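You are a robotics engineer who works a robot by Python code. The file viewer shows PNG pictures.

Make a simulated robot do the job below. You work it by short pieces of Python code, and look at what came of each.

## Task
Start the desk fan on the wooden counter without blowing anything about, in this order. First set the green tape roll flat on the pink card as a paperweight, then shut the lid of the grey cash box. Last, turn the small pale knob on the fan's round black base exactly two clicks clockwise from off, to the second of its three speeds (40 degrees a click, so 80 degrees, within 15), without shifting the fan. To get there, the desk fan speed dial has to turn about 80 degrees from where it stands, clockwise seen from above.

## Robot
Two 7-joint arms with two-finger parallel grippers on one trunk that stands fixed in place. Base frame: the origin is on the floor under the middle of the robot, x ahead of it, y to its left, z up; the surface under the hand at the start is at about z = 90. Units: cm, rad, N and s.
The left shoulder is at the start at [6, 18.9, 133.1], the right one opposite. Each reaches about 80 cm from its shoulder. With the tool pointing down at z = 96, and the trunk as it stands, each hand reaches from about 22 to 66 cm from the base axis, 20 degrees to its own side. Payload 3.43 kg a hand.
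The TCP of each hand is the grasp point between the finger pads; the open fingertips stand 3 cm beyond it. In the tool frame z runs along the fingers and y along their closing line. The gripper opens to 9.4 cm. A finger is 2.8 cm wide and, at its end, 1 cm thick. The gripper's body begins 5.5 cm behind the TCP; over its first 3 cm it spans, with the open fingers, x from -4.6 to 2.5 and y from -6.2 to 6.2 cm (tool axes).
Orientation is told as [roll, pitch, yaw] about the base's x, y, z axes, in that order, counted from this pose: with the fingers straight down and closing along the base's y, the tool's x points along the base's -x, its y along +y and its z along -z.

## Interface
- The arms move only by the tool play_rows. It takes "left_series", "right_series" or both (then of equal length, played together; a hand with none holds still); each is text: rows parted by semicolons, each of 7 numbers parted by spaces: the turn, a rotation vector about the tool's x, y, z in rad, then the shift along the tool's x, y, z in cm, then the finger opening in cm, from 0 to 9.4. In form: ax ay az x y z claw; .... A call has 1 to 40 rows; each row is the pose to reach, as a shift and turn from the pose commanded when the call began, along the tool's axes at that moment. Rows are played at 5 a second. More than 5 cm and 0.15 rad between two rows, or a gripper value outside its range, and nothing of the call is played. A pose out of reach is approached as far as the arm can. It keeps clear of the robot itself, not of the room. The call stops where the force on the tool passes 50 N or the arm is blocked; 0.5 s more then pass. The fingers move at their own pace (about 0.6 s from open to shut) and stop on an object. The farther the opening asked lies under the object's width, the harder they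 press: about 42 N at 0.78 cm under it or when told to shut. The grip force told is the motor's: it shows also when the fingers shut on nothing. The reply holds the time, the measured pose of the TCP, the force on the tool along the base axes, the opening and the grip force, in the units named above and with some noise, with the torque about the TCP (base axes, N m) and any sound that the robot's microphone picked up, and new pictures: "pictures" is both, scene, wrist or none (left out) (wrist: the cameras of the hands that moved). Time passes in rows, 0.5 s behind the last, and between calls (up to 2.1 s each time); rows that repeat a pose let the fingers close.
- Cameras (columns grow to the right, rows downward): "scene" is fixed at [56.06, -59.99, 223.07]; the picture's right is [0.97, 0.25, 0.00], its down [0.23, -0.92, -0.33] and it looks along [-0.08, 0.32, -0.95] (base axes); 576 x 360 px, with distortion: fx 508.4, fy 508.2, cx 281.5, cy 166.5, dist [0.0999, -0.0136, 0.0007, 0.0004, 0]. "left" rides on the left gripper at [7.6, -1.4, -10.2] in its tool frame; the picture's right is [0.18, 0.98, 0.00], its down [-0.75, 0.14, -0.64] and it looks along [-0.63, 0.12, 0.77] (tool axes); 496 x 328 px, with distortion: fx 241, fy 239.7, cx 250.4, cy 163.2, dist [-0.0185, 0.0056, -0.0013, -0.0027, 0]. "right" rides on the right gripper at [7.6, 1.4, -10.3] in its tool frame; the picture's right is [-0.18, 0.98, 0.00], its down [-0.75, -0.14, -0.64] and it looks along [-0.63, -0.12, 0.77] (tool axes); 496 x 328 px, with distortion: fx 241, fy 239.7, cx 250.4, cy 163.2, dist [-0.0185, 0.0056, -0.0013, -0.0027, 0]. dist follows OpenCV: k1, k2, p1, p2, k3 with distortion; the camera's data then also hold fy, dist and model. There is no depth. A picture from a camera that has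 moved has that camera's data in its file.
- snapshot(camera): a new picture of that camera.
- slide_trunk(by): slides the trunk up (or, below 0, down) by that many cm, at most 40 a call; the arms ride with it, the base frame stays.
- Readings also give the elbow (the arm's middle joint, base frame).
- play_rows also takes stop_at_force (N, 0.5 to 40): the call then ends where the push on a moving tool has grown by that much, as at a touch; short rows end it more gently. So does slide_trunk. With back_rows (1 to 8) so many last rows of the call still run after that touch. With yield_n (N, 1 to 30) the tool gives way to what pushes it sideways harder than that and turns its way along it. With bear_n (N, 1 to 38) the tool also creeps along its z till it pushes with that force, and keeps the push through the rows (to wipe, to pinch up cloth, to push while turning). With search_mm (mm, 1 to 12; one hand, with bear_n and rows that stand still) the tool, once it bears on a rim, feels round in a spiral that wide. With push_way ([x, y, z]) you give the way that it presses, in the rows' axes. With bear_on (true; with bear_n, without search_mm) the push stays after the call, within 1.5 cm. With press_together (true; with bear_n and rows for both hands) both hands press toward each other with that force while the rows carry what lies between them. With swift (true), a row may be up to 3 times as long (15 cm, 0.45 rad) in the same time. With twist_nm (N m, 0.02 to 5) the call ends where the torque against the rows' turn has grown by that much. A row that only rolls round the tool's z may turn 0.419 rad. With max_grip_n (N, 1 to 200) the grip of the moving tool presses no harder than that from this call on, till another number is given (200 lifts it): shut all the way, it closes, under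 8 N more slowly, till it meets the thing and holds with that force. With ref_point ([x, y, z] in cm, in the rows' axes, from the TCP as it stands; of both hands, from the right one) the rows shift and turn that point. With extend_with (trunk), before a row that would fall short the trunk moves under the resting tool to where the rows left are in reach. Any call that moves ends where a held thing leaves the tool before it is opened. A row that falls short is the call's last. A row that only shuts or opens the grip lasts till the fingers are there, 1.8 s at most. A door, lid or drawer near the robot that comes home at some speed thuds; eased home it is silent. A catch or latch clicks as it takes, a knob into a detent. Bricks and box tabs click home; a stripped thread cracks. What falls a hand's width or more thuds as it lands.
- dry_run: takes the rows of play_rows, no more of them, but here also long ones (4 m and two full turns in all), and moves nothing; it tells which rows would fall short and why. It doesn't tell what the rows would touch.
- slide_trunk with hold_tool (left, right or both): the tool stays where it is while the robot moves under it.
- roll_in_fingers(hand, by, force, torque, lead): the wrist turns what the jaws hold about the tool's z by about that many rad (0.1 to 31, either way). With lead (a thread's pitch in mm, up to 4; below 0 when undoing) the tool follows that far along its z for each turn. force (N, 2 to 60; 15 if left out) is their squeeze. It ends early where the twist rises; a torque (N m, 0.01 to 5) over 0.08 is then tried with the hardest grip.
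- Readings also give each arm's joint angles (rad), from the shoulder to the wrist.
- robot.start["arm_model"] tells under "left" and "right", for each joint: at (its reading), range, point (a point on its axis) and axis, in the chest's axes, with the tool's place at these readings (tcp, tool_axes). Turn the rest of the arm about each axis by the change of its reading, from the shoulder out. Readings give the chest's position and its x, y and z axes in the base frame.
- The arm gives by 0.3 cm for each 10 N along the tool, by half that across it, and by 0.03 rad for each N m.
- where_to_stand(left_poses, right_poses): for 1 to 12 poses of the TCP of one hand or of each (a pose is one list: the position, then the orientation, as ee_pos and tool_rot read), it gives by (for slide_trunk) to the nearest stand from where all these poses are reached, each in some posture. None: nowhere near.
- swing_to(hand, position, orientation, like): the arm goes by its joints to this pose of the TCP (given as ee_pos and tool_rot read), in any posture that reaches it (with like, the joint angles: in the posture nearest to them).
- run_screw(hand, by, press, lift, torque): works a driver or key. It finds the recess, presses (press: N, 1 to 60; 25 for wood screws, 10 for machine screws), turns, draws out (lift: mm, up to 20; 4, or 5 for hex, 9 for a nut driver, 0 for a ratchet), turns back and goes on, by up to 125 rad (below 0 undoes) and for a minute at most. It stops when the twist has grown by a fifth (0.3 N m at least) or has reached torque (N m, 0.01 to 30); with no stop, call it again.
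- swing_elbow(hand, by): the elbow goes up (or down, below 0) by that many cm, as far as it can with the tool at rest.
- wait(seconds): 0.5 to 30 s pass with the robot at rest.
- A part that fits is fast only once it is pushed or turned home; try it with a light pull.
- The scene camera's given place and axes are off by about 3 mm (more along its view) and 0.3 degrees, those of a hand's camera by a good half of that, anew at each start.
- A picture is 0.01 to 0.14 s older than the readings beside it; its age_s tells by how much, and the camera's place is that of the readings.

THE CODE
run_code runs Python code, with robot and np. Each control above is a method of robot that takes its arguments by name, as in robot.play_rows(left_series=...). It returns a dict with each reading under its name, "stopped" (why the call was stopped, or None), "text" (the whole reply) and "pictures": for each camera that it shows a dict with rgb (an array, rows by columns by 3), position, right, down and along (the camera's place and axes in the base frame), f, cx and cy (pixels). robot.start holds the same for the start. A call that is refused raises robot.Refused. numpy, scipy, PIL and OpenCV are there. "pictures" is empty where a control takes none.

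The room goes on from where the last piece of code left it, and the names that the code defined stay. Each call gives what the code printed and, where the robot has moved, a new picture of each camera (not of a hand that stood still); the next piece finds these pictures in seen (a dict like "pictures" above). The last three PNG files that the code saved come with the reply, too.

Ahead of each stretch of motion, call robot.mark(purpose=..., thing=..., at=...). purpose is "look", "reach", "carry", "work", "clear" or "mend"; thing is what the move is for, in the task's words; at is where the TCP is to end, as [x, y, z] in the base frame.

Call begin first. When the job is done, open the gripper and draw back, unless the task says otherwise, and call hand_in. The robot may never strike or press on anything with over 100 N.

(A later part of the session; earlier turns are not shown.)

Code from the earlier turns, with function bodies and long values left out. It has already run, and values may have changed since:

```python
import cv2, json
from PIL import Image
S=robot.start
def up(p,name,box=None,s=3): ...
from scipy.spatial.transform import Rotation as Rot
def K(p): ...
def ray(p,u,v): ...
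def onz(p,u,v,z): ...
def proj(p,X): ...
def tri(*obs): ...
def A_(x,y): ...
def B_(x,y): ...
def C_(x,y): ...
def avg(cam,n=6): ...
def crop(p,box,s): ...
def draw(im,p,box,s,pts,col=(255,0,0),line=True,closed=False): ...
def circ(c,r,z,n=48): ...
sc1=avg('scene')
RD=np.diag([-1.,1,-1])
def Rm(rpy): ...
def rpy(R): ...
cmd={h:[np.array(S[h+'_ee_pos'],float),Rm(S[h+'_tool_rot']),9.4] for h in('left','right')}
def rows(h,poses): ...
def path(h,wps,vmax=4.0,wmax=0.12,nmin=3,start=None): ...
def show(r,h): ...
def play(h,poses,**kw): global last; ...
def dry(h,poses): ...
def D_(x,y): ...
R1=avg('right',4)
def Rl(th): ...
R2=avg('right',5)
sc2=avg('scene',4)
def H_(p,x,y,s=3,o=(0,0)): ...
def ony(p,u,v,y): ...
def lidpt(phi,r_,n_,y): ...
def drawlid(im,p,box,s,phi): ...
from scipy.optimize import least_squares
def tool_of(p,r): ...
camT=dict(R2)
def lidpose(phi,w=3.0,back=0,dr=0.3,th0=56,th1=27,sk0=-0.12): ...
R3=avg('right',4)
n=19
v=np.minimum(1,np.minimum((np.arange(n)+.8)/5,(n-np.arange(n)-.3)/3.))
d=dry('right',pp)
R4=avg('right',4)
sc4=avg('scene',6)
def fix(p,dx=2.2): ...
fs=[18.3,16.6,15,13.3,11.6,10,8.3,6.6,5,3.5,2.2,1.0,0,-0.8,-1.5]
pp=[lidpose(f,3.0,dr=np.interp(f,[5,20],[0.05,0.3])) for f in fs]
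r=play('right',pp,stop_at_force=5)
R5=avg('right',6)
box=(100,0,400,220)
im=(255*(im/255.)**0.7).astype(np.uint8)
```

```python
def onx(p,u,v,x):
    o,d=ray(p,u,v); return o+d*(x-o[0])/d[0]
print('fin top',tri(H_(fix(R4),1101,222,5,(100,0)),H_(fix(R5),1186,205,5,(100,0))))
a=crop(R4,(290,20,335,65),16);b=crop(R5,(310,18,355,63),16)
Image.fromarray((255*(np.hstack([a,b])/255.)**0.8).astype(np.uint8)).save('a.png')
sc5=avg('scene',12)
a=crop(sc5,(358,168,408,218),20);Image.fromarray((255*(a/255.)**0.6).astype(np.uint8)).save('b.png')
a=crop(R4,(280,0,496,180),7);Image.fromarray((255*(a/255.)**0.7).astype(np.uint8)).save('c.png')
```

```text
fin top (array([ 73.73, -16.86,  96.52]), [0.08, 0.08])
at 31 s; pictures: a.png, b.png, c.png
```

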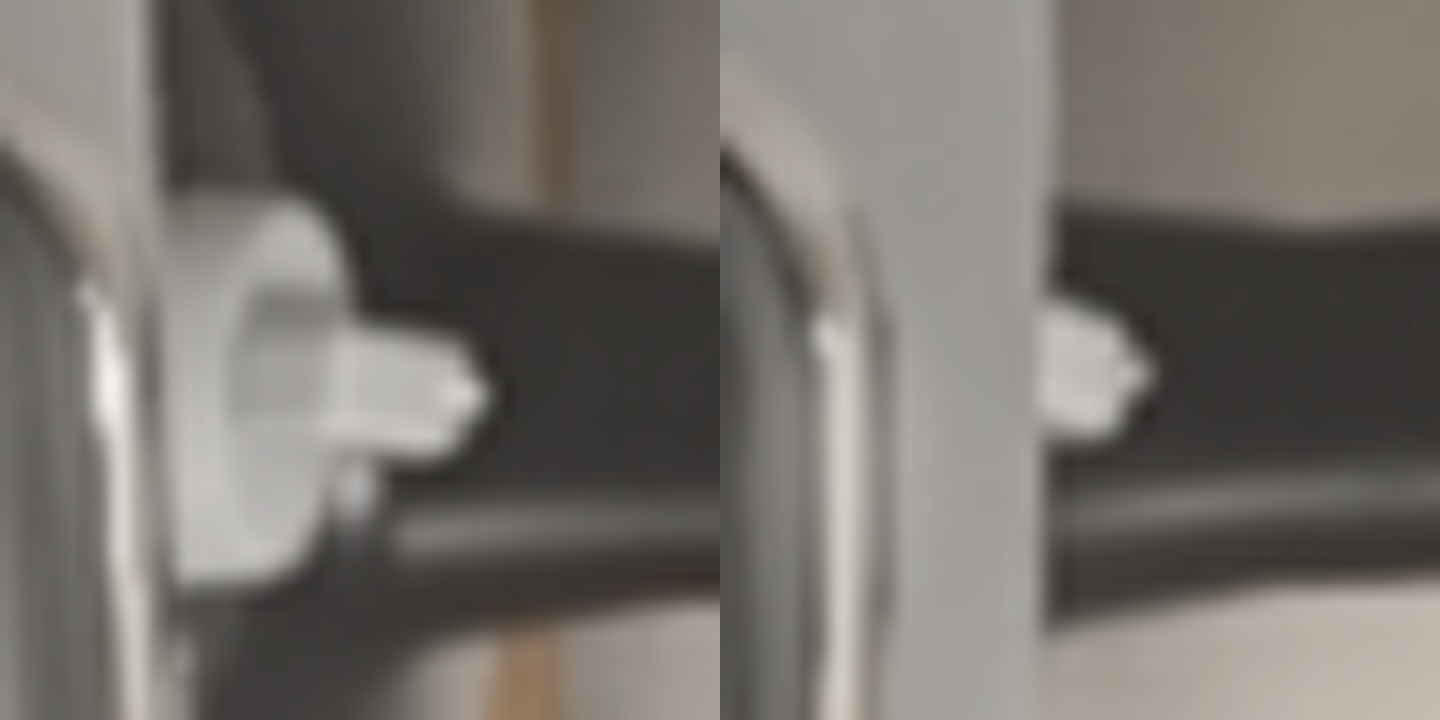

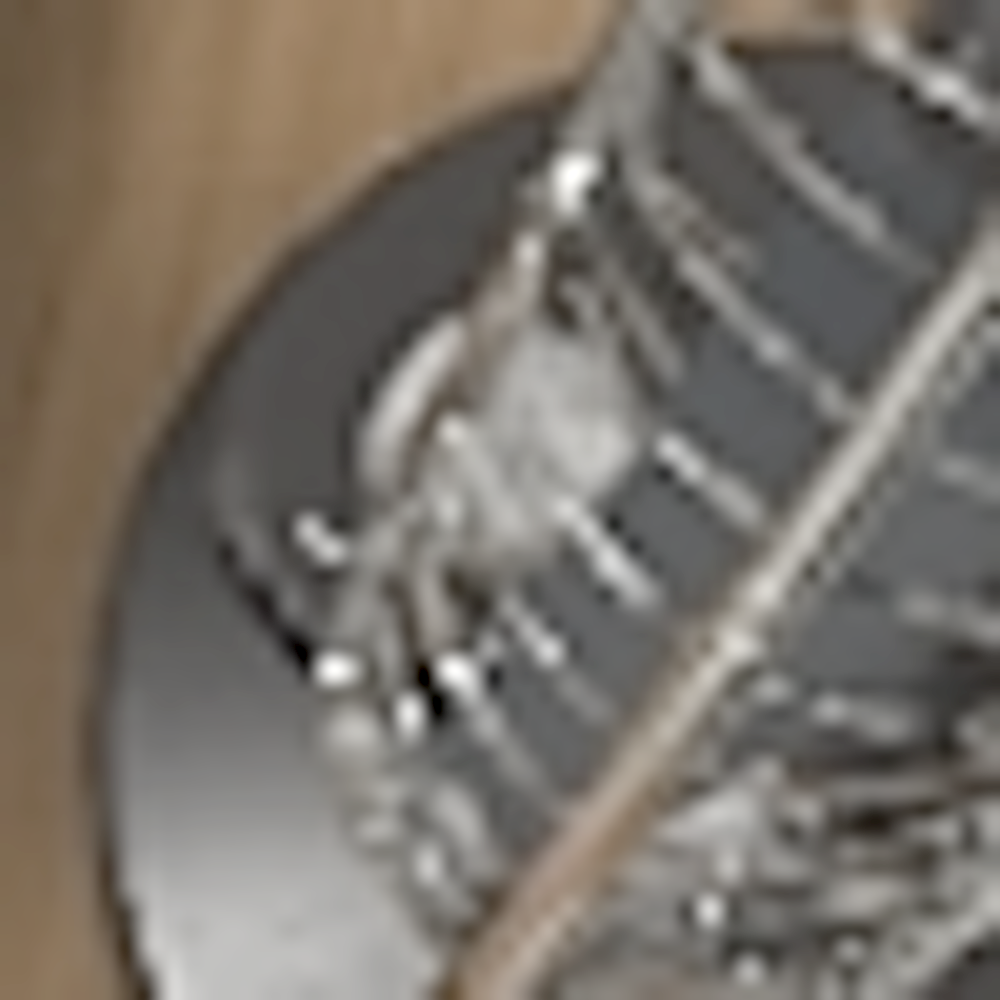

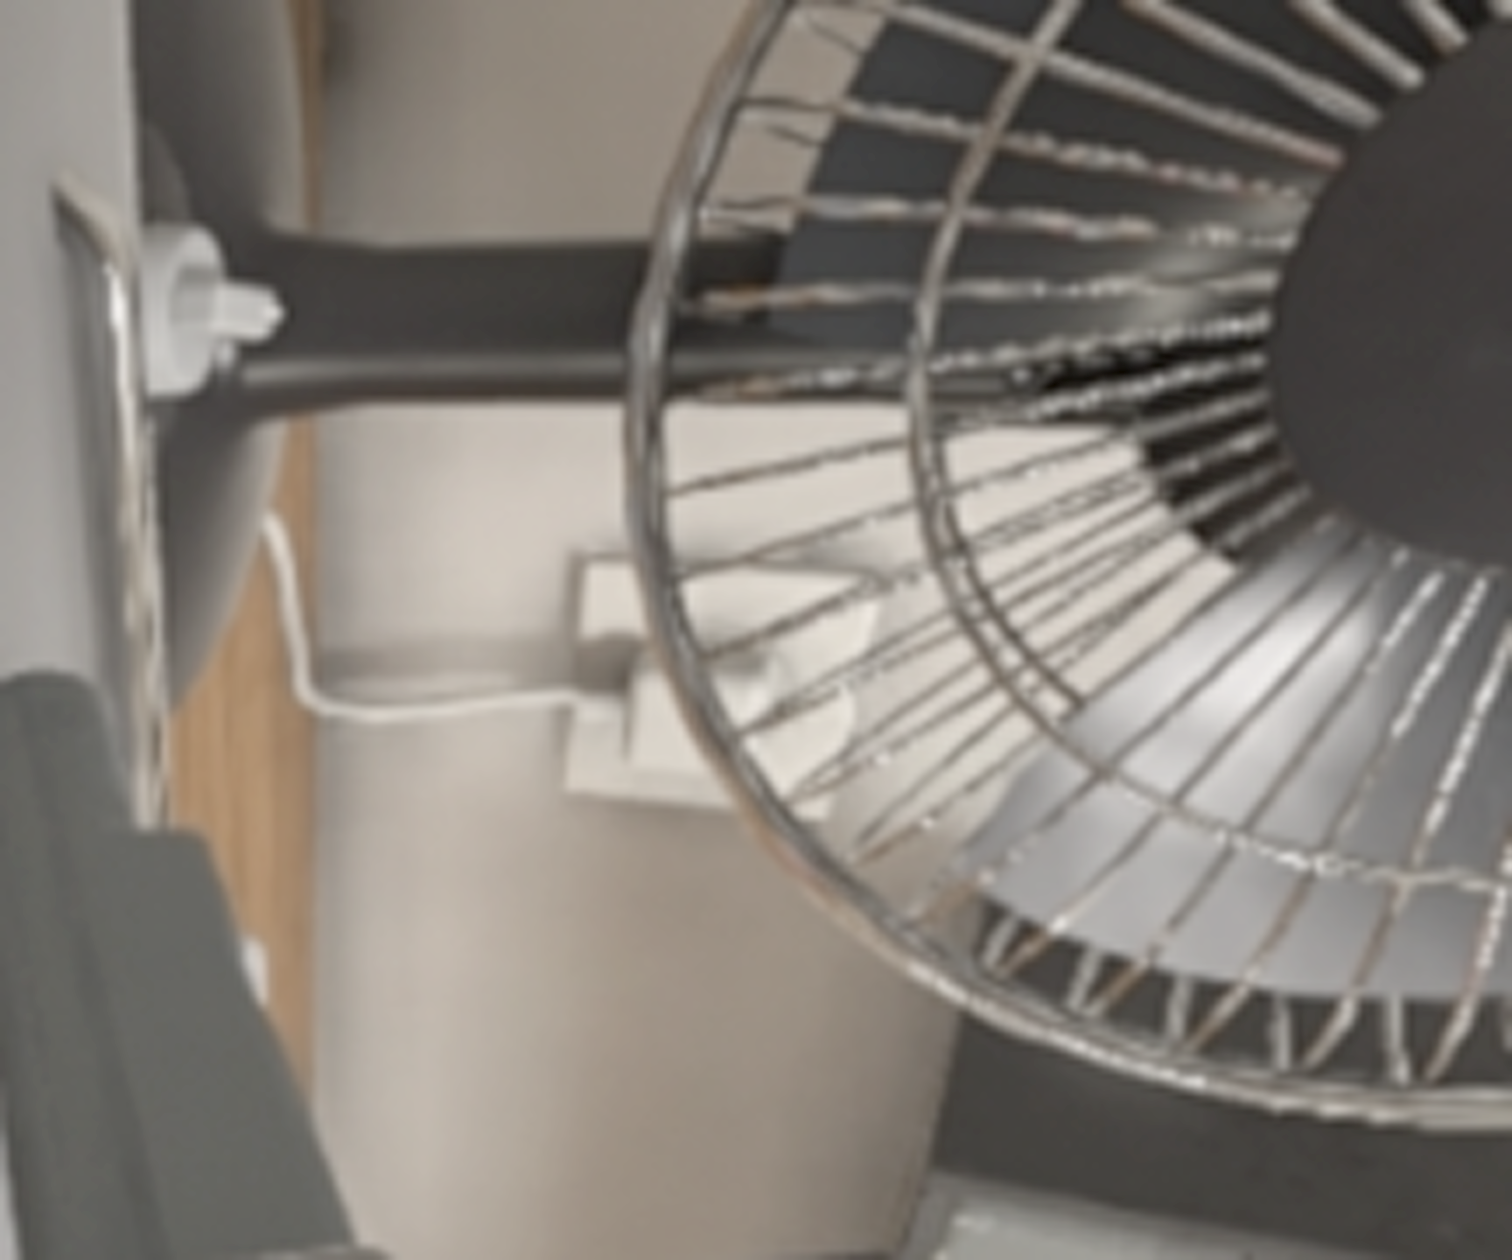

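```python
p0,R_,_=cmd['right']
tgt=p0-4.5*R_[:,2]
robot.mark(purpose='clear',thing='lid of the grey cash box',at=[round(float(v),1) for v in tgt])
pp=[(p0,R_,5.6)]+path('right',[(tgt,R_,5.6)],start=(p0,R_,5.6),vmax=3)
r=play('right',pp);r6=r
R6=avg('right',6);sc6=avg('scene',6)
print('body',onz(*H_(camT,290,657),-5.5),onz(*H_(camT,1228,538),-5.5),onx(*H_(camT,190,828),2.5),onx(*H_(camT,1353,712),2.5))
print('purple',onx(*H_(camT,185,878),3),onx(*H_(camT,1385,790),3))
# cage rim fit
rimobs=[H_(fix(R4),x,y,7,(280,0)) for x,y in [(770,5),(705,130),(665,250),(643,400),(655,560),(700,700),(800,860),(950,985),(1150,1075),(1350,1110),(1490,1105)]]
rimobs+=[D_(x,y) for x,y in [(405,955),(470,850),(560,720),(650,600),(740,465),(830,320),(900,205),(938,138)]]
rimobs+=[H_(fix(R2),x,y) for x,y in [(1310,622),(1400,603),(1480,570)]]
ringobs=[H_(fix(R4),x,y,7,(280,0)) for x,y in [(1060,10),(980,150),(930,290),(915,420),(940,560),(1030,715),(1200,820),(1400,875)]]
ringobs+=[H_(fix(R2),x,y) for x,y in [(1100,517),(1215,480),(1320,400),(1400,280),(1437,150),(1425,20)]]
ringobs+=[H_(fix(R3),x,y,5,(100,0)) for x,y in [(965,440),(1040,305),(1160,180),(1330,65),(1480,10)]]
def ringpts(c,az,r,off=0,n=720,tilt=0):
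    a=np.array([np.cos(az)*np.cos(tilt),np.sin(az)*np.cos(tilt),np.sin(tilt)]);l=np.array([-np.sin(az),np.cos(az),0]);u=np.cross(a,l);t=np.linspace(0,2*np.pi,n)[:,None]
    return np.array(c)+off*a+r*(np.cos(t)*l+np.sin(t)*u)
def rd(P,ob):
    o,d=ray(*ob);V=P-o;return np.sqrt(np.min(np.sum(V*V,1)-(V@d)**2)+1e-6)
def res(q):
    A=ringpts(q[:3],q[3],q[4],n=4000,tilt=q[7]);B=ringpts(q[:3],q[3],q[5],q[6],n=4000,tilt=q[7])
    return [rd(A,o) for o in rimobs]+[rd(B,o) for o in ringobs]
f=least_squares(res,[75.2,-17.3,117,np.radians(159),13.3,9.5,3.3,0],diff_step=1e-4);cg=f.x
print(cg,np.degrees(cg[3]),np.degrees(cg[7]),np.array(f.fun))
```

```text
t 33.1 stopped None
  ee_pos [40.32, -14.21, 100.07]
  tool_rot [1.096, -0.002, -1.573]
  contact_force [1.7, 0.3, -0.9]
  wrist_torque [-0.01, -0.02, -0.01]
  grip_width 5.64
  grasp_force 0.0
  joint angles [-0.291, 1.126, 0.634, 1.988, 0.264, -1.681, 1.735]
  elbow [34.27, -10.54, 133.84]
  right joints allow a turn about the tool's z of [1.222, -4.712]
  chest [0.09, -0.03, 133.23]
  cmd [ 40.61 -14.14 100.27] [1.105, -0.001, -1.575]
body [ 2.25 -4.67 -5.5 ] [ 2.28  4.9  -5.5 ] [ 2.5  -4.36 -7.5 ] [ 2.5   4.75 -7.48]
purple [ 3.   -3.58 -8.16] [ 3.    4.29 -8.26]
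[ 75.26 -17.53 116.42   2.79  13.12   8.34   3.39  -0.01] 159.8183775875762 -0.6496651319984074 [0.01 0.07 0.06 0.   0.08 0.13 0.04 0.04 0.11 0.04 0.19 0.29 0.08 0.17 0.04 0.08 0.01 0.06 0.02 0.14 0.02 0.01 0.11 0.02 0.01 0.04 0.07 0.   0.1  0.03 0.12
 0.02 0.01 0.01 0.07 0.08 0.09 0.04 0.07 0.07 0.11]
at 33 s; pictures: scene, right
```

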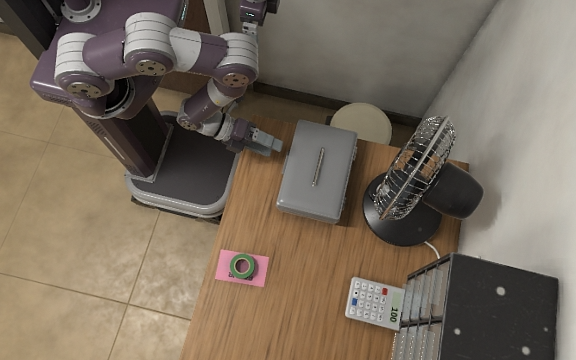

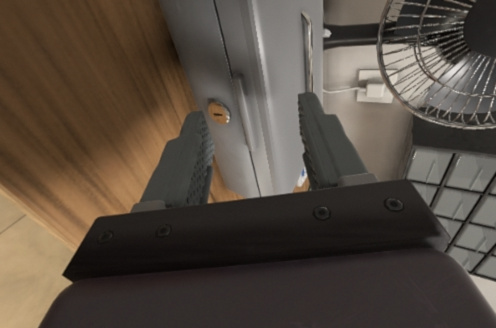

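```python
def boxedges(lo,hi):
    import itertools
    C=np.array(list(itertools.product(*zip(lo,hi))),float);E=[]
    for i in range(8):
        for j in range(i):
            if np.sum(C[i]!=C[j])==1:E.append(np.linspace(C[i],C[j],10))
    return E
def cylz(r,z0,z1):
    return [circ((0,0),r,z,36) for z in np.linspace(z0,z1,4)]
CA=np.array([camT['right'],camT['down'],camT['along']])
parts={'body':boxedges((-2.5,-4.9,-7.6),(2.5,4.9,-5.5)),'purple':boxedges((-3,-4.6,-10.5),(3,4.6,-7.6)),'bump':boxedges((-4.6,-2.2,-9.5),(-2.5,2.2,-5.5)),
 'flange':cylz(3.7,-10.5,-13),'wrist':cylz(4.0,-13,-24),
 'cam':[camT['position']+e@CA for e in boxedges((-1.3,-1.3,-2.5),(1.3,1.3,0))]}
ims=[]
for p,pos,rot in [(sc2,[59.58,-15.42,119.47],[0.658,0.005,-1.566]),(sc6,r6['right_ee_pos'],r6['right_tool_rot']),(sc1,S['right_ee_pos'],S['right_tool_rot']),(sc1,S['left_ee_pos'],S['left_tool_rot'])]:
    R_=Rm(rot);c=proj(p,np.array(pos)-9*R_[:,2])[0].astype(int);c[1]=max(c[1],45)
    box=(c[0]-45,c[1]-45,c[0]+45,c[1]+45);im=crop(p,box,8);im=(255*(im/255.)**0.6).astype(np.uint8);raw=im.copy()
    for (k,E),col in zip(parts.items(),[(255,0,0),(0,255,0),(0,0,255),(255,255,0),(0,255,255),(255,0,255)]):
        for e in E: draw(im,p,box,8,np.array(pos)+e@R_.T,col)
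    ims.append((raw,im))
Image.fromarray(np.vstack([np.hstack(ims[0]),np.hstack(ims[1])])).save('a.png')
Image.fromarray(np.vstack([np.hstack(ims[2]),np.hstack(ims[3])])).save('b.png')
```

```text
at 33 s; pictures: a.png, b.png
```

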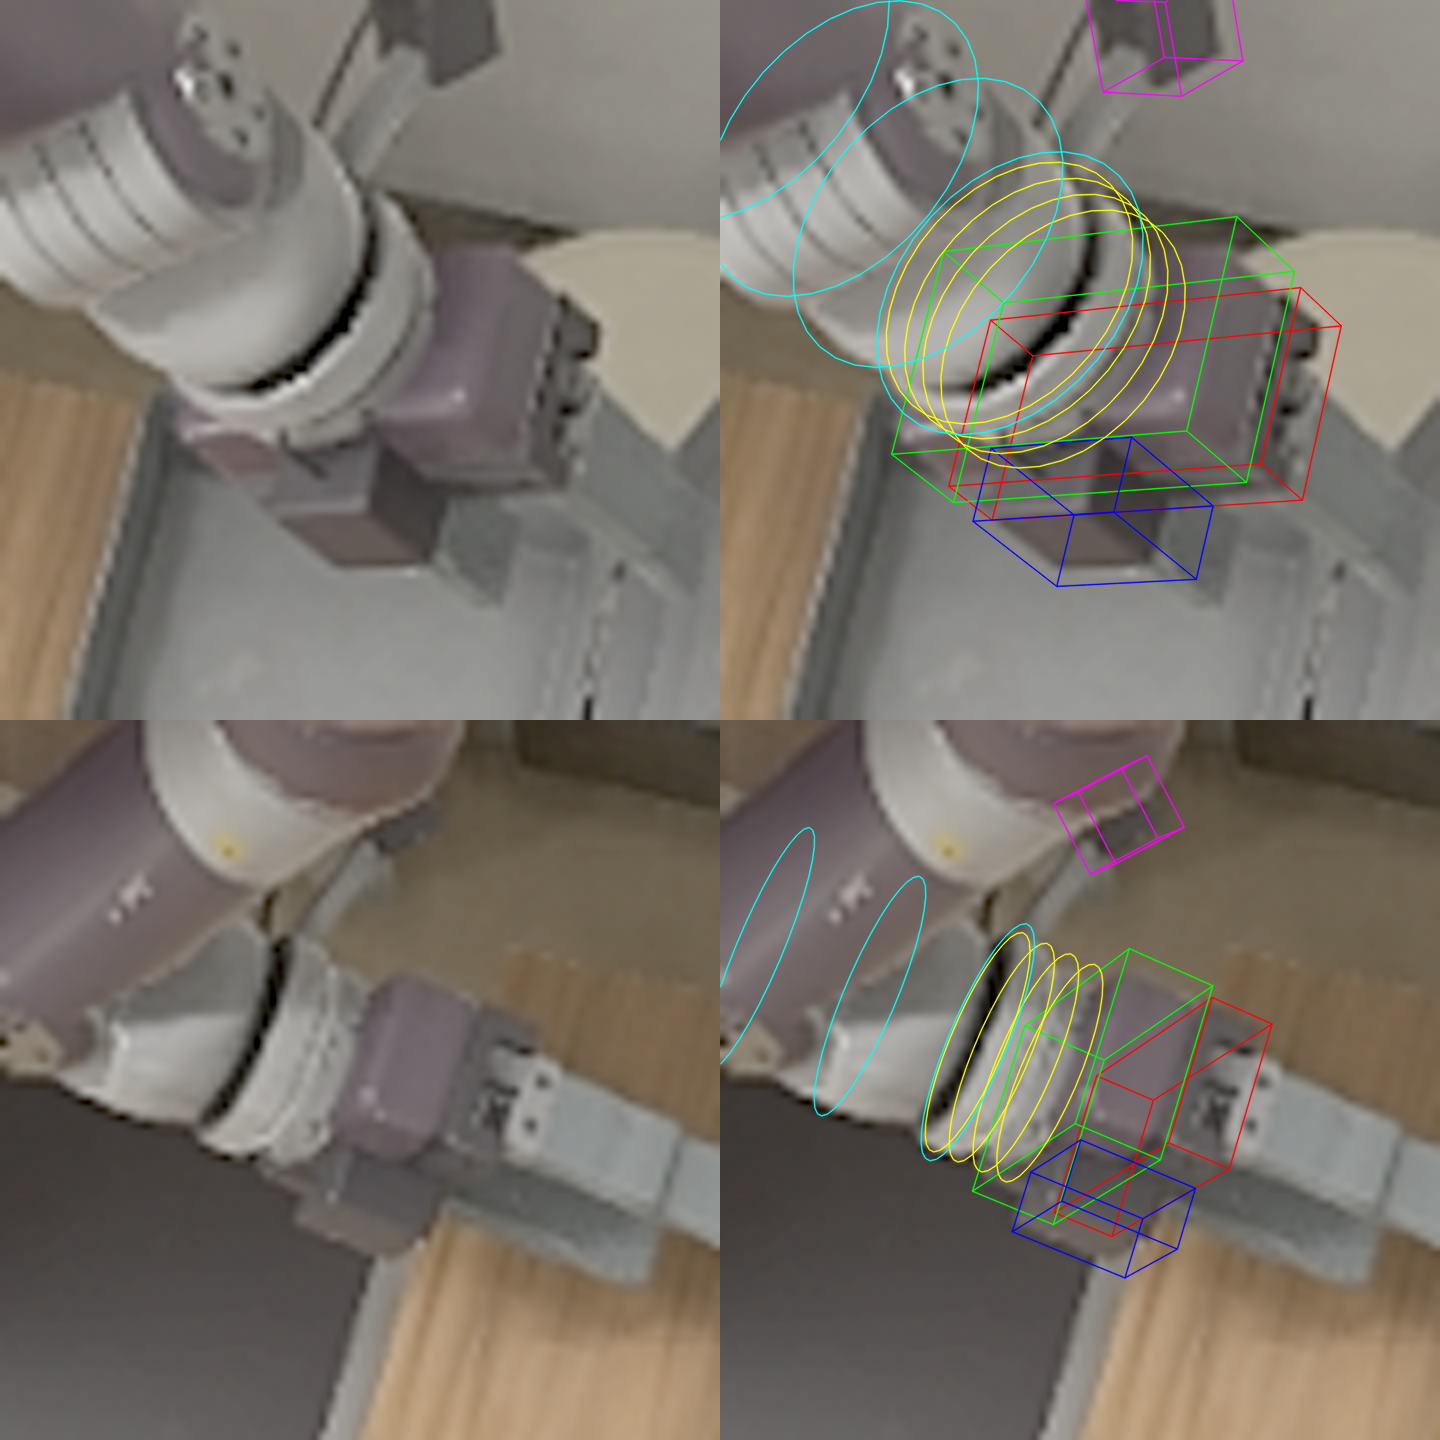

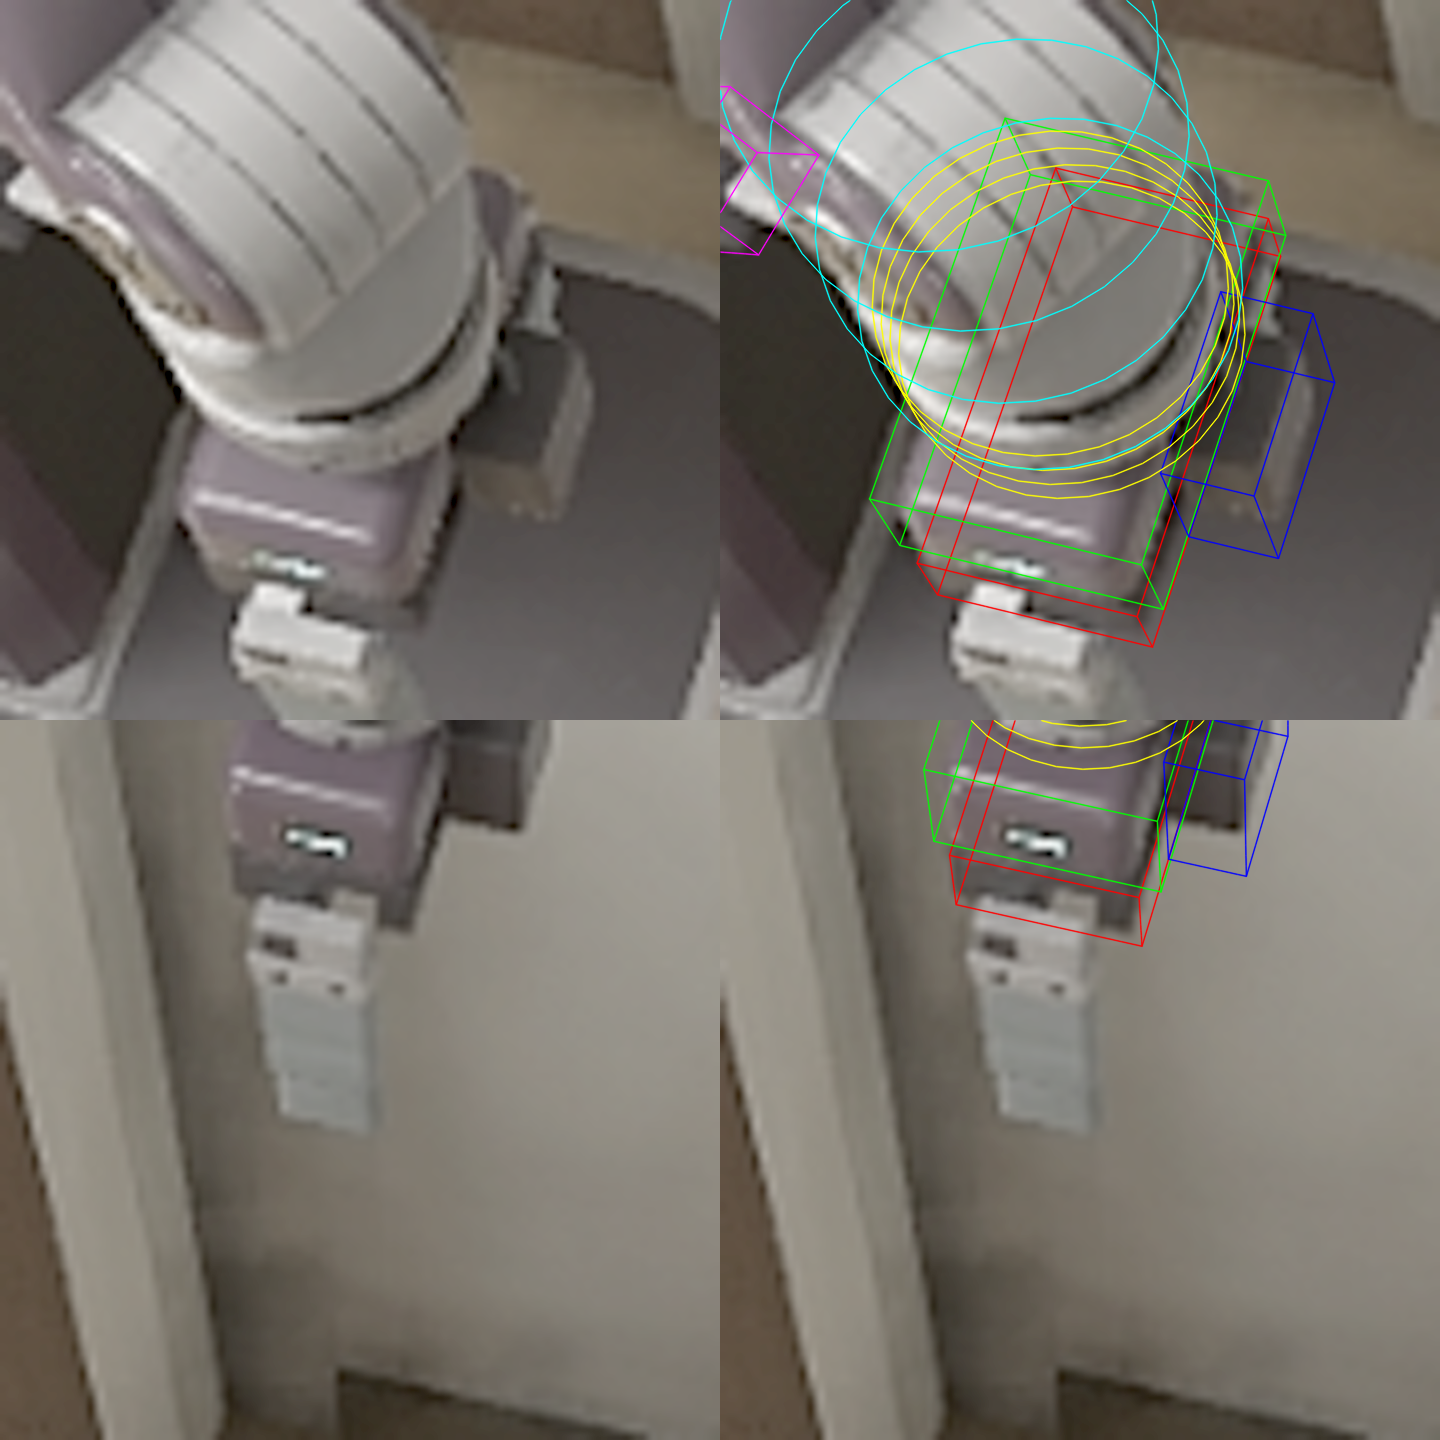

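```python
def boxpts(lo,hi,st=0.5):
    g=np.meshgrid(*[np.linspace(a,b,max(2,int((b-a)/st)+1)) for a,b in zip(lo,hi)]);P=np.stack([x.ravel() for x in g],1)
    return P[np.any(np.isclose(P,lo)|np.isclose(P,hi),1)]
GP={'body':boxpts((-2.5,-4.7,-10.6),(2.5,4.7,-5.5)),'bump':boxpts((-4.6,-1.6,-9.7),(-2.5,1.6,-6.2)),
 'wrist':np.vstack([circ((0,0),3.7 if z>-14 else 4.1,z,36) for z in np.arange(-10.6,-24.5,-.5)]),
 'cam':camT['position']+boxpts((-1.2,-1.2,-2.4),(1.2,1.2,0))@CA}
ax=np.array([np.cos(cg[3]),np.sin(cg[3]),0])
prof=np.array([(0,4.2),(3.3,4.2),(8.3,3.6),(10.5,3.1),(12,2.2),(12.9,1.0),(13.35,0.3),(13.35,-4),(0,-4)],np.float32)
gr,gf=np.meshgrid(np.arange(0,40,.1),np.arange(-10,40,.1),indexing='ij')
SD=np.array([-cv2.pointPolygonTest(prof,(float(a),float(b)),True) for a,b in zip(gr.ravel(),gf.ravel())]).reshape(gr.shape)
def dcage(P):
    V=P-cg[:3];f=V@ax;r=np.linalg.norm(V-f[:,None]*ax,axis=1)
    real=SD[np.clip((r*10).round().astype(int),0,399),np.clip(((f+10)*10).round().astype(int),0,499)]
    q=np.c_[r-13.3,np.abs(f)-3.9];cyl=np.linalg.norm(np.maximum(q,0),axis=1)+np.minimum(q.max(1),0)
    return real.min(),cyl.min()
def dbx(P,lo,hi):
    lo=np.array(lo);hi=np.array(hi);q=np.abs(P-(lo+hi)/2)-(hi-lo)/2;return (np.linalg.norm(np.maximum(q,0),axis=1)+np.minimum(q.max(1),0)).min()
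def clear(p,R):
    W={k:p+v@R.T for k,v in GP.items()}
    c={k:dcage(v) for k,v in W.items()};b={k:min(dbx(v,(46.4,-28.3,90),(63.4,-3.5,97.8)),dbx(v,(54.3,-21,90),(55.5,-11,99.3))) for k,v in W.items()}
    k1=min(c,key=lambda k:c[k][0]);k2=min(c,key=lambda k:c[k][1]);k3=min(b,key=b.get)
    return 'cage %.1f(%s) cyl %.1f(%s) box %.1f(%s)'%(c[k1][0],k1,c[k2][1],k2,b[k3],k3)
KN=np.array([72.6,-16.6]);ZL=93.9
def kpose(psi,al,w=5.6,back=0,upz=0,off=0.0):
    R=Rot.from_euler('z',np.radians(psi-180)).as_matrix()@Rot.from_euler('y',-np.radians(al)).as_matrix()@RD
    c=np.array([KN[0]+off*np.cos(np.radians(psi)),KN[1]+off*np.sin(np.radians(psi)),ZL+upz])
    return (c-R@np.array([1.4,0,3+back]),R,w)
for al in (34,37,40,43):
    for psi in (225,215,205,195,180,160,145,135,125):
        p,R,_=kpose(psi,al);wr=p-20.5*R[:,2]
        print(al,psi,clear(p,R),'wrist dist %.1f z %.1f'%(np.hypot(wr[0]-6.1,wr[1]+18.9),wr[2]))
AM=S['arm_model']['right'];pt=np.array(AM['point']);print([np.linalg.norm(pt[i]-pt[j]) for i,j in [(1,2),(2,3),(3,5)]])
print('lid top',tri(H_(fix(R5),1050,115,5,(100,0)),(fix(R6),303.5,12)))
```

```text
34 225 cage -2.0(body) cyl -2.6(body) box 2.4(cam) wrist dist 58.4 z 114.2
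34 215 cage -1.1(body) cyl -2.2(body) box 2.4(cam) wrist dist 56.9 z 114.2
34 205 cage -0.6(bump) cyl -1.9(bump) box 2.4(cam) wrist dist 55.7 z 114.2
34 195 cage -0.4(bump) cyl -1.7(bump) box 2.4(cam) wrist dist 54.9 z 114.2
34 180 cage 0.0(bump) cyl -1.5(bump) box 2.3(cam) wrist dist 54.6 z 114.2
34 160 cage 0.4(bump) cyl -0.9(bump) box 2.4(cam) wrist dist 55.6 z 114.2
34 145 cage 0.1(bump) cyl -1.3(bump) box 2.4(cam) wrist dist 57.4 z 114.2
34 135 cage -0.1(bump) cyl -1.6(bump) box 2.4(cam) wrist dist 59.0 z 114.2
34 125 cage -0.4(bump) cyl -1.7(bump) box 3.1(cam) wrist dist 60.8 z 114.2
37 225 cage -1.4(body) cyl -2.1(body) box 1.7(cam) wrist dist 57.7 z 113.5
37 215 cage -0.5(bump) cyl -1.8(bump) box 1.7(cam) wrist dist 56.1 z 113.5
37 205 cage -0.2(bump) cyl -1.6(bump) box 1.7(cam) wrist dist 54.8 z 113.5
37 195 cage 0.1(bump) cyl -1.4(bump) box 1.7(cam) wrist dist 53.9 z 113.5
37 180 cage 0.5(bump) cyl -0.9(bump) box 1.6(cam) wrist dist 53.5 z 113.5
37 160 cage 1.0(bump) cyl -0.3(bump) box 1.7(cam) wrist dist 54.7 z 113.5
37 145 cage 0.6(bump) cyl -0.8(bump) box 1.7(cam) wrist dist 56.7 z 113.5
37 135 cage 0.4(bump) cyl -1.1(bump) box 1.7(cam) wrist dist 58.4 z 113.5
37 125 cage 0.1(bump) cyl -1.4(bump) box 2.4(cam) wrist dist 60.4 z 113.5
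40 225 cage -0.7(body) cyl -1.8(bump) box 1.0(cam) wrist dist 57.1 z 112.8
40 215 cage -0.1(bump) cyl -1.5(bump) box 1.0(cam) wrist dist 55.3 z 112.8
40 205 cage 0.2(bump) cyl -1.3(bump) box 1.0(cam) wrist dist 53.9 z 112.8
40 195 cage 0.6(bump) cyl -0.9(bump) box 1.0(cam) wrist dist 53.0 z 112.8
40 180 cage 1.0(bump) cyl -0.4(bump) box 1.0(cam) wrist dist 52.5 z 112.8
40 160 cage 1.4(bump) cyl 0.2(bump) box 1.0(cam) wrist dist 53.8 z 112.8
40 145 cage 1.2(bump) cyl -0.2(bump) box 1.0(cam) wrist dist 56.0 z 112.8
40 135 cage 0.8(bump) cyl -0.6(bump) box 1.0(cam) wrist dist 57.9 z 112.8
40 125 cage 0.6(bump) cyl -0.9(bump) box 1.6(cam) wrist dist 60.1 z 112.8
43 225 cage -0.2(bump) cyl -1.6(bump) box 0.3(cam) wrist dist 56.5 z 112.0
43 215 cage 0.3(bump) cyl -1.3(bump) box 0.3(cam) wrist dist 54.6 z 112.0
43 205 cage 0.7(bump) cyl -0.9(bump) box 0.3(cam) wrist dist 53.1 z 112.0
43 195 cage 1.0(bump) cyl -0.5(bump) box 0.3(cam) wrist dist 52.0 z 112.0
43 180 cage 1.5(bump) cyl 0.1(bump) box 0.3(cam) wrist dist 51.5 z 112.0
43 160 cage 2.0(bump) cyl 0.8(bump) box 0.3(cam) wrist dist 52.9 z 112.0
43 145 cage 1.7(bump) cyl 0.3(bump) box 0.3(cam) wrist dist 55.3 z 112.0
43 135 cage 1.4(bump) cyl -0.0(bump) box 0.3(cam) wrist dist 57.4 z 112.0
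43 125 cage 1.1(bump) cyl -0.4(bump) box 0.9(cam) wrist dist 59.7 z 112.0
[np.float64(15.876148777332618), np.float64(16.251193802302648), np.float64(27.26949394469945)]
lid top (array([ 53.38, -10.05,  98.9 ]), [0.03, 0.03])
at 33 s; pictures: none, as the robot has not moved
```

```python
for q in [(1157,10),(1152,300),(1143,600)]: print('lid back edge',onx(*H_(fix(R5),*q,5,(100,0)),62.7))
for q in [(473,5),(560,330)]: print('seam',onx(*H_(fix(R5),*q,5,(100,0)),46.8))
at=np.array(AM['at']);axs=np.array(AM['axis']);rg=np.array(AM['range'])
def fk(q,chest):
    R=np.eye(3);t=np.zeros(3);J=[]
    for i in range(7):
        J.append(R@pt[i]+t+chest)
        Ri=Rot.from_rotvec(axs[i]/np.linalg.norm(axs[i])*(q[i]-at[i])).as_matrix();t=t+R@(pt[i]-Ri@pt[i]);R=R@Ri
    return R@np.array(AM['tcp'])+t+chest,R@np.array(AM['tool_axes']).T,np.array(J)
def ik(p,R,q0,chest):
    def f(q):
        a,b,_=fk(q,chest);return np.r_[a-p,30*Rot.from_matrix(b.T@R).as_rotvec(),0.05*(q-q0)]
    s=least_squares(f,np.clip(q0,rg[:,0]+.03,rg[:,1]-.03),bounds=(rg[:,0]+.02,rg[:,1]-.02));return s.x,np.linalg.norm(s.fun[:6])
print(fk(r6['right_joint angles'],np.array(r6['chest position']))[0],r6['right_ee_pos'])
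for dz in (0,-5,-10,-15):
    q=np.array([0,1.1,0,1.2,0,0.2,0])
    for psi in (190,180,170,160,150,140,135):
        p,R,_=kpose(psi,40);q,e=ik(p,R,q,np.array([0.2,-.08,133.1+dz]));print(dz,psi,q,round(e,2))
print(robot.where_to_stand(right_poses=[[*map(float,kpose(s,40)[0]),*map(float,rpy(kpose(s,40)[1]))] for s in (185,160,138)])['text'])
```

```text
lid back edge [ 62.7  -10.45  98.12]
lid back edge [ 62.7  -15.71  98.11]
lid back edge [ 62.7  -23.09  98.01]
seam [46.8  -7.29 95.43]
seam [ 46.8  -10.33  95.34]
[ 40.26 -14.13 100.19] [40.32, -14.21, 100.07]
0 190 [ 0.    1.64 -0.19  0.96 -1.92 -0.12  1.79] 0.01
0 180 [-0.04  1.64 -0.21  0.99 -0.86  0.04  0.89] 0.01
0 170 [-0.09  1.78 -0.43  1.04 -1.14  0.18  1.34] 0.0
0 160 [-0.13  1.81 -0.42  0.93 -1.05  0.35  1.4 ] 0.0
0 150 [-0.17  1.88 -0.37  0.68 -0.89  0.56  1.38] 0.0
0 140 [-0.2   1.92 -0.21  0.34 -0.79  0.77  1.38] 0.91
0 135 [-0.21  1.91 -0.21  0.34 -0.8   0.82  1.46] 1.72
-5 190 [ 0.    1.2   0.55  0.52  0.58  0.21 -0.7 ] 0.0
-5 180 [-0.04  1.47 -0.17  1.12  2.31 -0.04 -2.28] 0.01
-5 170 [-0.09  1.35  0.11  0.92  2.03 -0.19 -1.84] 0.0
-5 160 [-0.13  1.4   0.09  0.85  2.08 -0.35 -1.72] 0.0
-5 150 [-0.17  1.49  0.02  0.74  2.18 -0.52 -1.69] 0.0
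-5 140 [-0.2   1.67 -0.11  0.53  2.32 -0.75 -1.71] 0.0
-5 135 [-0.21  1.83 -0.21  0.34  2.39 -0.9  -1.75] 0.43
-10 190 [ 0.    1.06  0.5   0.71  0.57  0.21 -0.7 ] 0.0
-10 180 [-0.04  1.02  0.65  0.56 -0.13  0.22  0.16] 0.0
-10 170 [-0.09  1.02  0.8   0.3  -0.47  0.37  0.65] 0.0
-10 160 [-0.13  1.1   0.78  0.17 -0.62  0.54  0.93] 0.0
-10 150 [-0.17  1.22  0.66  0.11 -0.69  0.7   1.12] 0.0
-10 140 [-0.2   1.4   0.4   0.11 -0.71  0.88  1.27] 0.0
-10 135 [-0.21  1.52  0.15  0.24 -0.73  0.94  1.36] 0.0
-15 190 [ 0.    1.    0.32  0.94  0.54  0.22 -0.67] 0.0
-15 180 [-0.04  0.95  0.45  0.84 -0.13  0.21  0.16] 0.0
-15 170 [-0.09  0.91  0.64  0.61 -0.52  0.35  0.69] 0.0
-15 160 [-0.13  0.95  0.66  0.48 -0.66  0.5   0.98] 0.0
-15 150 [-0.17  1.04  0.59  0.39 -0.72  0.67  1.17] 0.0
-15 140 [-0.2   1.2   0.43  0.31 -0.72  0.86  1.29] 0.0
-15 135 [-0.21  1.32  0.24  0.36 -0.73  0.94  1.36] 0.0
by: None
at 33 s; pictures: scene
```

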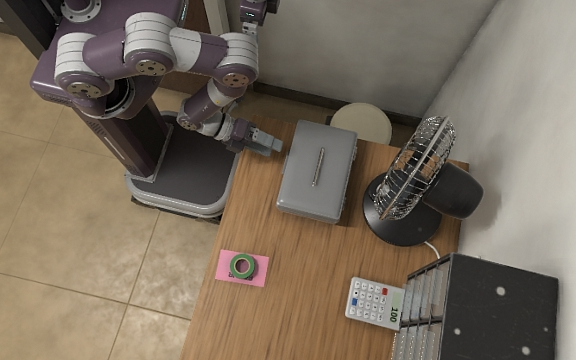

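```python
def wts(ps,h='right'):
    return robot.where_to_stand(**{h+'_poses':[[*map(float,p[0]),*map(float,rpy(p[1]))] for p in ps]})['text']
for s in (220,200,190,180,170,160,155,150,146,143,140):
    print(s,wts([kpose(s,40)]))
for s in (160,140,120,100): print('L',s,wts([kpose(s,40)],'left'),wts([kpose(s,65)],'left'))
```

```text
220 by: -20.0
200 by: -20.0
190 by: -20.0
180 by: -20.0
170 by: -20.0
160 by: -20.0
155 by: -20.0
150 by: -20.0
146 by: -20.0
143 by: -20.0
140 by: None
L 160 by: None by: -30.0
L 140 by: None by: -30.0
L 120 by: None by: None
L 100 by: None by: None
at 33 s; pictures: scene
```

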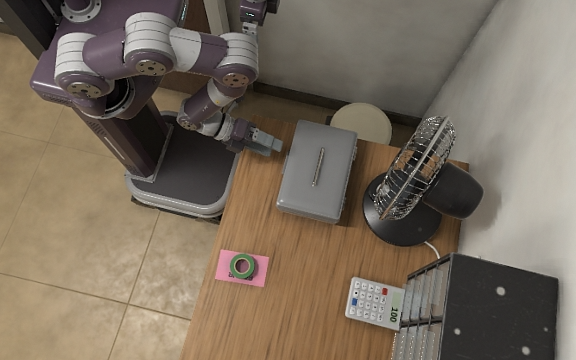

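```python
def Rk(psi,al,roll=0): return Rot.from_euler('z',np.radians(psi-180)).as_matrix()@Rot.from_euler('y',-np.radians(al)).as_matrix()@RD@Rot.from_euler('z',np.radians(roll)).as_matrix()
print(np.round(Rk(180,63.3,90)-cmd['right'][1],2))
pp=path('right',[((43,-16.8,106),Rk(183,50,55),5.6),((52,-17.3,108),Rk(182,35,20),5.6),((63,-16.9,105.5),Rk(182,23,0),5.6)])
q=np.array(r6['right_joint angles'])
for p,R,_ in pp:
    q,e=ik(p,R,q,np.array([0.2,-.08,133.1]));print(p,q,clear(p,R))
d=dry('right',pp);print(d.keys())
assert 'every row' in d['text']
robot.mark(purpose='reach',thing="small pale knob on the fan's base",at=[round(float(v),1) for v in kpose(185,40)[0]])
r=play('right',pp);r7=r
R7=avg('right',8)
im=crop(R7,(150,40,350,200),7);im=(255*(im/255.)**0.7).astype(np.uint8);Image.fromarray(im).save('a.png')
```

```text
[[-0.  0. -0.]
 [ 0.  0.  0.]
 [ 0. -0. -0.]]
[ 40.61 -14.29 100.56] [-0.28  1.11  0.63  2.    0.25 -1.68  1.7 ] cage 32.5(body) cyl 31.5(body) box 11.9(body)
[ 40.67 -14.63 101.26] [-0.24  1.07  0.62  2.04  0.2  -1.66  1.62] cage 32.1(body) cyl 31.2(body) box 12.2(body)
[ 40.85 -15.15 102.31] [-0.19  1.02  0.6   2.1   0.14 -1.61  1.49] cage 31.4(body) cyl 30.7(body) box 12.5(body)
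[ 41.19 -15.68 103.38] [-0.14  0.96  0.58  2.15  0.08 -1.55  1.36] cage 30.7(body) cyl 30.0(body) box 12.8(body)
[ 41.64 -16.13 104.34] [-0.1   0.91  0.54  2.19  0.04 -1.46  1.23] cage 29.9(body) cyl 29.3(body) box 13.0(body)
[ 42.18 -16.49 105.16] [-0.08  0.86  0.5   2.22  0.02 -1.37  1.11] cage 29.1(body) cyl 28.6(body) box 13.1(body)
[ 42.79 -16.74 105.82] [-0.06  0.82  0.47  2.24  0.01 -1.27  1.  ] cage 28.3(body) cyl 27.9(body) box 13.2(body)
[ 43.51 -16.89 106.34] [-0.05  0.79  0.42  2.25 -0.01 -1.16  0.89] cage 27.4(body) cyl 26.8(bump) box 13.2(body)
[ 44.62 -17.02 106.83] [-0.03  0.76  0.38  2.24 -0.03 -1.03  0.79] cage 26.1(bump) cyl 25.4(bump) box 13.0(body)
[ 46.07 -17.13 107.28] [-0.03  0.74  0.32  2.21 -0.04 -0.89  0.69] cage 24.3(bump) cyl 23.7(bump) box 12.6(body)
[ 47.79 -17.22 107.64] [-0.03  0.74  0.27  2.17 -0.04 -0.74  0.59] cage 22.3(bump) cyl 21.9(bump) box 12.3(body)
[ 49.72 -17.28 107.89] [-0.03  0.75  0.22  2.1  -0.03 -0.6   0.49] cage 20.2(bump) cyl 19.8(bump) box 12.2(body)
[ 51.78 -17.3  108.  ] [-0.03  0.78  0.18  2.03 -0.01 -0.45  0.36] cage 17.9(bump) cyl 17.5(bump) box 12.4(body)
[ 54.17 -17.27 107.79] [-0.03  0.83  0.12  1.92 -0.04 -0.29  0.29] cage 15.1(bump) cyl 14.8(bump) box 12.7(body)
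[ 57.13 -17.17 107.17] [-0.03  0.92  0.06  1.77 -0.12 -0.11  0.28] cage 11.8(bump) cyl 11.6(bump) box 11.4(body)
[ 60.15 -17.04 106.35] [-0.03  1.    0.06  1.57  0.13  0.07 -0.05] cage 8.5(bump) cyl 8.5(bump) box 10.8(body)
[ 62.16 -16.94 105.75] [-0.03  1.08  0.01  1.45  0.02  0.19  0.  ] cage 6.4(bump) cyl 6.4(bump) box 10.7(body)
[ 63.  -16.9 105.5] [-0.03  1.12 -0.01  1.39  0.    0.24 -0.  ] cage 5.4(bump) cyl 5.5(bump) box 10.7(body)
right hand would fall short: row 16, 17, 18 (row 16: the arm can't take that pose from this posture; short by 1.5 cm and 0.052 rad; another posture of the arm reaches the last pose; with extend_with the robot looks for a place from which the rows are in reach)
dict_keys(['stopped', 'text', 'right hand would fall short', 'pictures'])
Traceback (most recent call last):
  File "code24", line 9, in <module>
    assert 'every row' in d['text']
           ^^^^^^^^^^^^^^^^^^^^^^^^
AssertionError
at 33 s; pictures: scene
```

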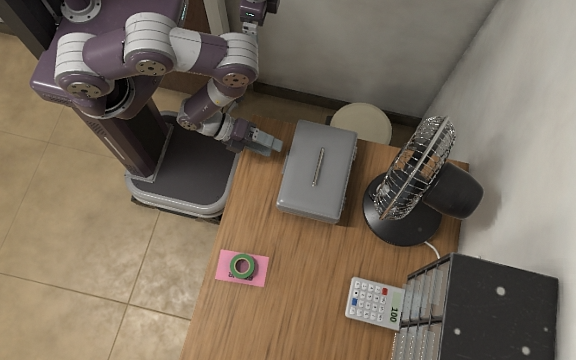

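```python
def dq(poses): return robot.dry_run(right_series=rows('right',poses))['text'][:170]
var={}
for dps in (-1,-0.4,0,0.4,1):
    var[dps]=path('right',[((43,-16.8,106),Rk(183,50,55),5.6),((52,-17.3,108),Rk(182+dps,35,12),5.6),((63,-16.9,105.5),Rk(182+dps,23,0),5.6)])
    print(dps,dq(var[dps]))
for nm,w in {'steep early':[((43,-17.3,106),Rk(182.5,45,45),5.6),((50,-17.35,107.5),Rk(182,18,0),5.6),((61,-16.95,106),Rk(182,15,0),5.6)],
 'higher':[((43,-17.3,107),Rk(182.5,45,45),5.6),((51,-17.3,110),Rk(182,28,0),5.6),((61,-16.95,109),Rk(182,22,0),5.6)],
 'flat':[((43,-17.3,106),Rk(182.5,52,45),5.6),((52,-17.3,107.5),Rk(182,42,0),5.6),((63,-16.95,105),Rk(182,40,0),5.6)]}.items():
    var[nm]=path('right',w);print(nm,len(var[nm]),dq(var[nm]))
```

```text
-1 every row is in reach
-0.4 every row is in reach
0 right hand would fall short: row 17, 18, 19 (row 17: the arm can't take that pose from this posture; short by 0.8 cm and 0.017 rad; another posture of the arm reaches the
0.4 right hand would fall short: row 17, 18, 19 (row 17: the arm can't take that pose from this posture; short by 0.8 cm and 0.017 rad; another posture of the arm reaches the
1 right hand would fall short: row 17, 18, 19 (row 17: the arm can't take that pose from this posture; short by 0.8 cm and 0.017 rad; another posture of the arm reaches the
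steep early 21 every row is in reach
higher 20 every row is in reach
flat 20 every row is in reach
at 33 s; pictures: scene
```

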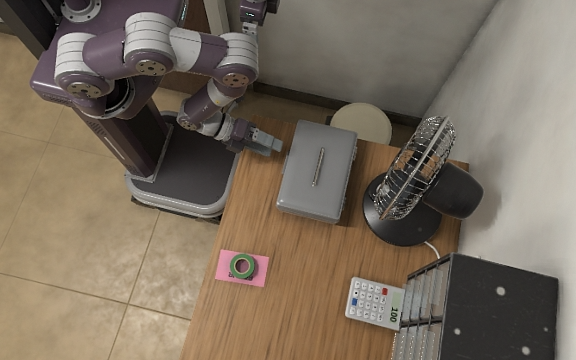

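```python
for k,al in [(-1,23),(-0.4,23),('steep early',15),('higher',22)]:
    p=var[k][-1][0]
    probe=[(p,Rk(182,10),5.6)]+[(p,Rot.from_euler('x',a).as_matrix()@Rk(182,10),5.6) for a in (0.1,0.2,0.1,0,-0.1,-0.2,-0.1,0)]
    print(k,dq(var[k]+probe))
```

```text
-1 every row is in reach
-0.4 every row is in reach
steep early every row is in reach
higher every row is in reach
at 33 s; pictures: scene
```

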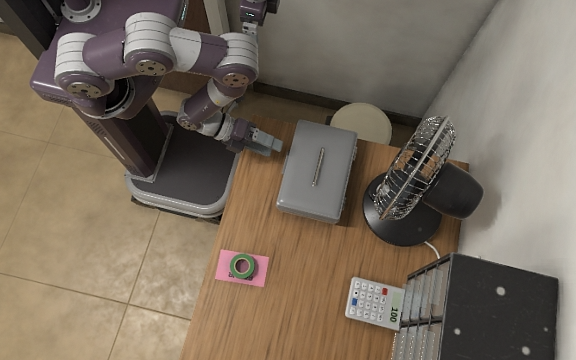

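```python
pp=path('right',[((43,-16.8,106),Rk(183,50,55),5.6),((52,-17.3,108),Rk(181.3,33,12),5.6),((63,-16.9,105.5),Rk(181.3,21,0),5.6)])
t=dq(pp+probe[:0]);print(t);assert 'every row' in t
robot.mark(purpose='reach',thing="small pale knob on the fan's base",at=[round(float(v),1) for v in kpose(185,40)[0]])
r=play('right',pp);r7=r
R7=avg('right',8)
im=crop(R7,(150,40,350,200),7);im=(255*(im/255.)**0.7).astype(np.uint8);Image.fromarray(im).save('a.png')
```

```text
every row is in reach
t 37.3 stopped None
  ee_pos [62.9, -16.91, 105.25]
  tool_rot [0.002, -0.36, 0.025]
  contact_force [1.0, 0.1, -0.6]
  wrist_torque [-0.01, 0.04, -0.01]
  grip_width 5.64
  grasp_force 0.1
  joint angles [-0.038, 1.141, -0.033, 1.374, -0.007, 0.3, 0.019]
  elbow [36.26, -17.65, 143.85]
  right joints allow a turn about the tool's z of [2.967, -2.967]
  chest [0.26, -0.03, 133.23]
  cmd [ 63.  -16.9 105.5] [0.0, -0.367, 0.023]
at 37 s; pictures: scene, right, a.png
```

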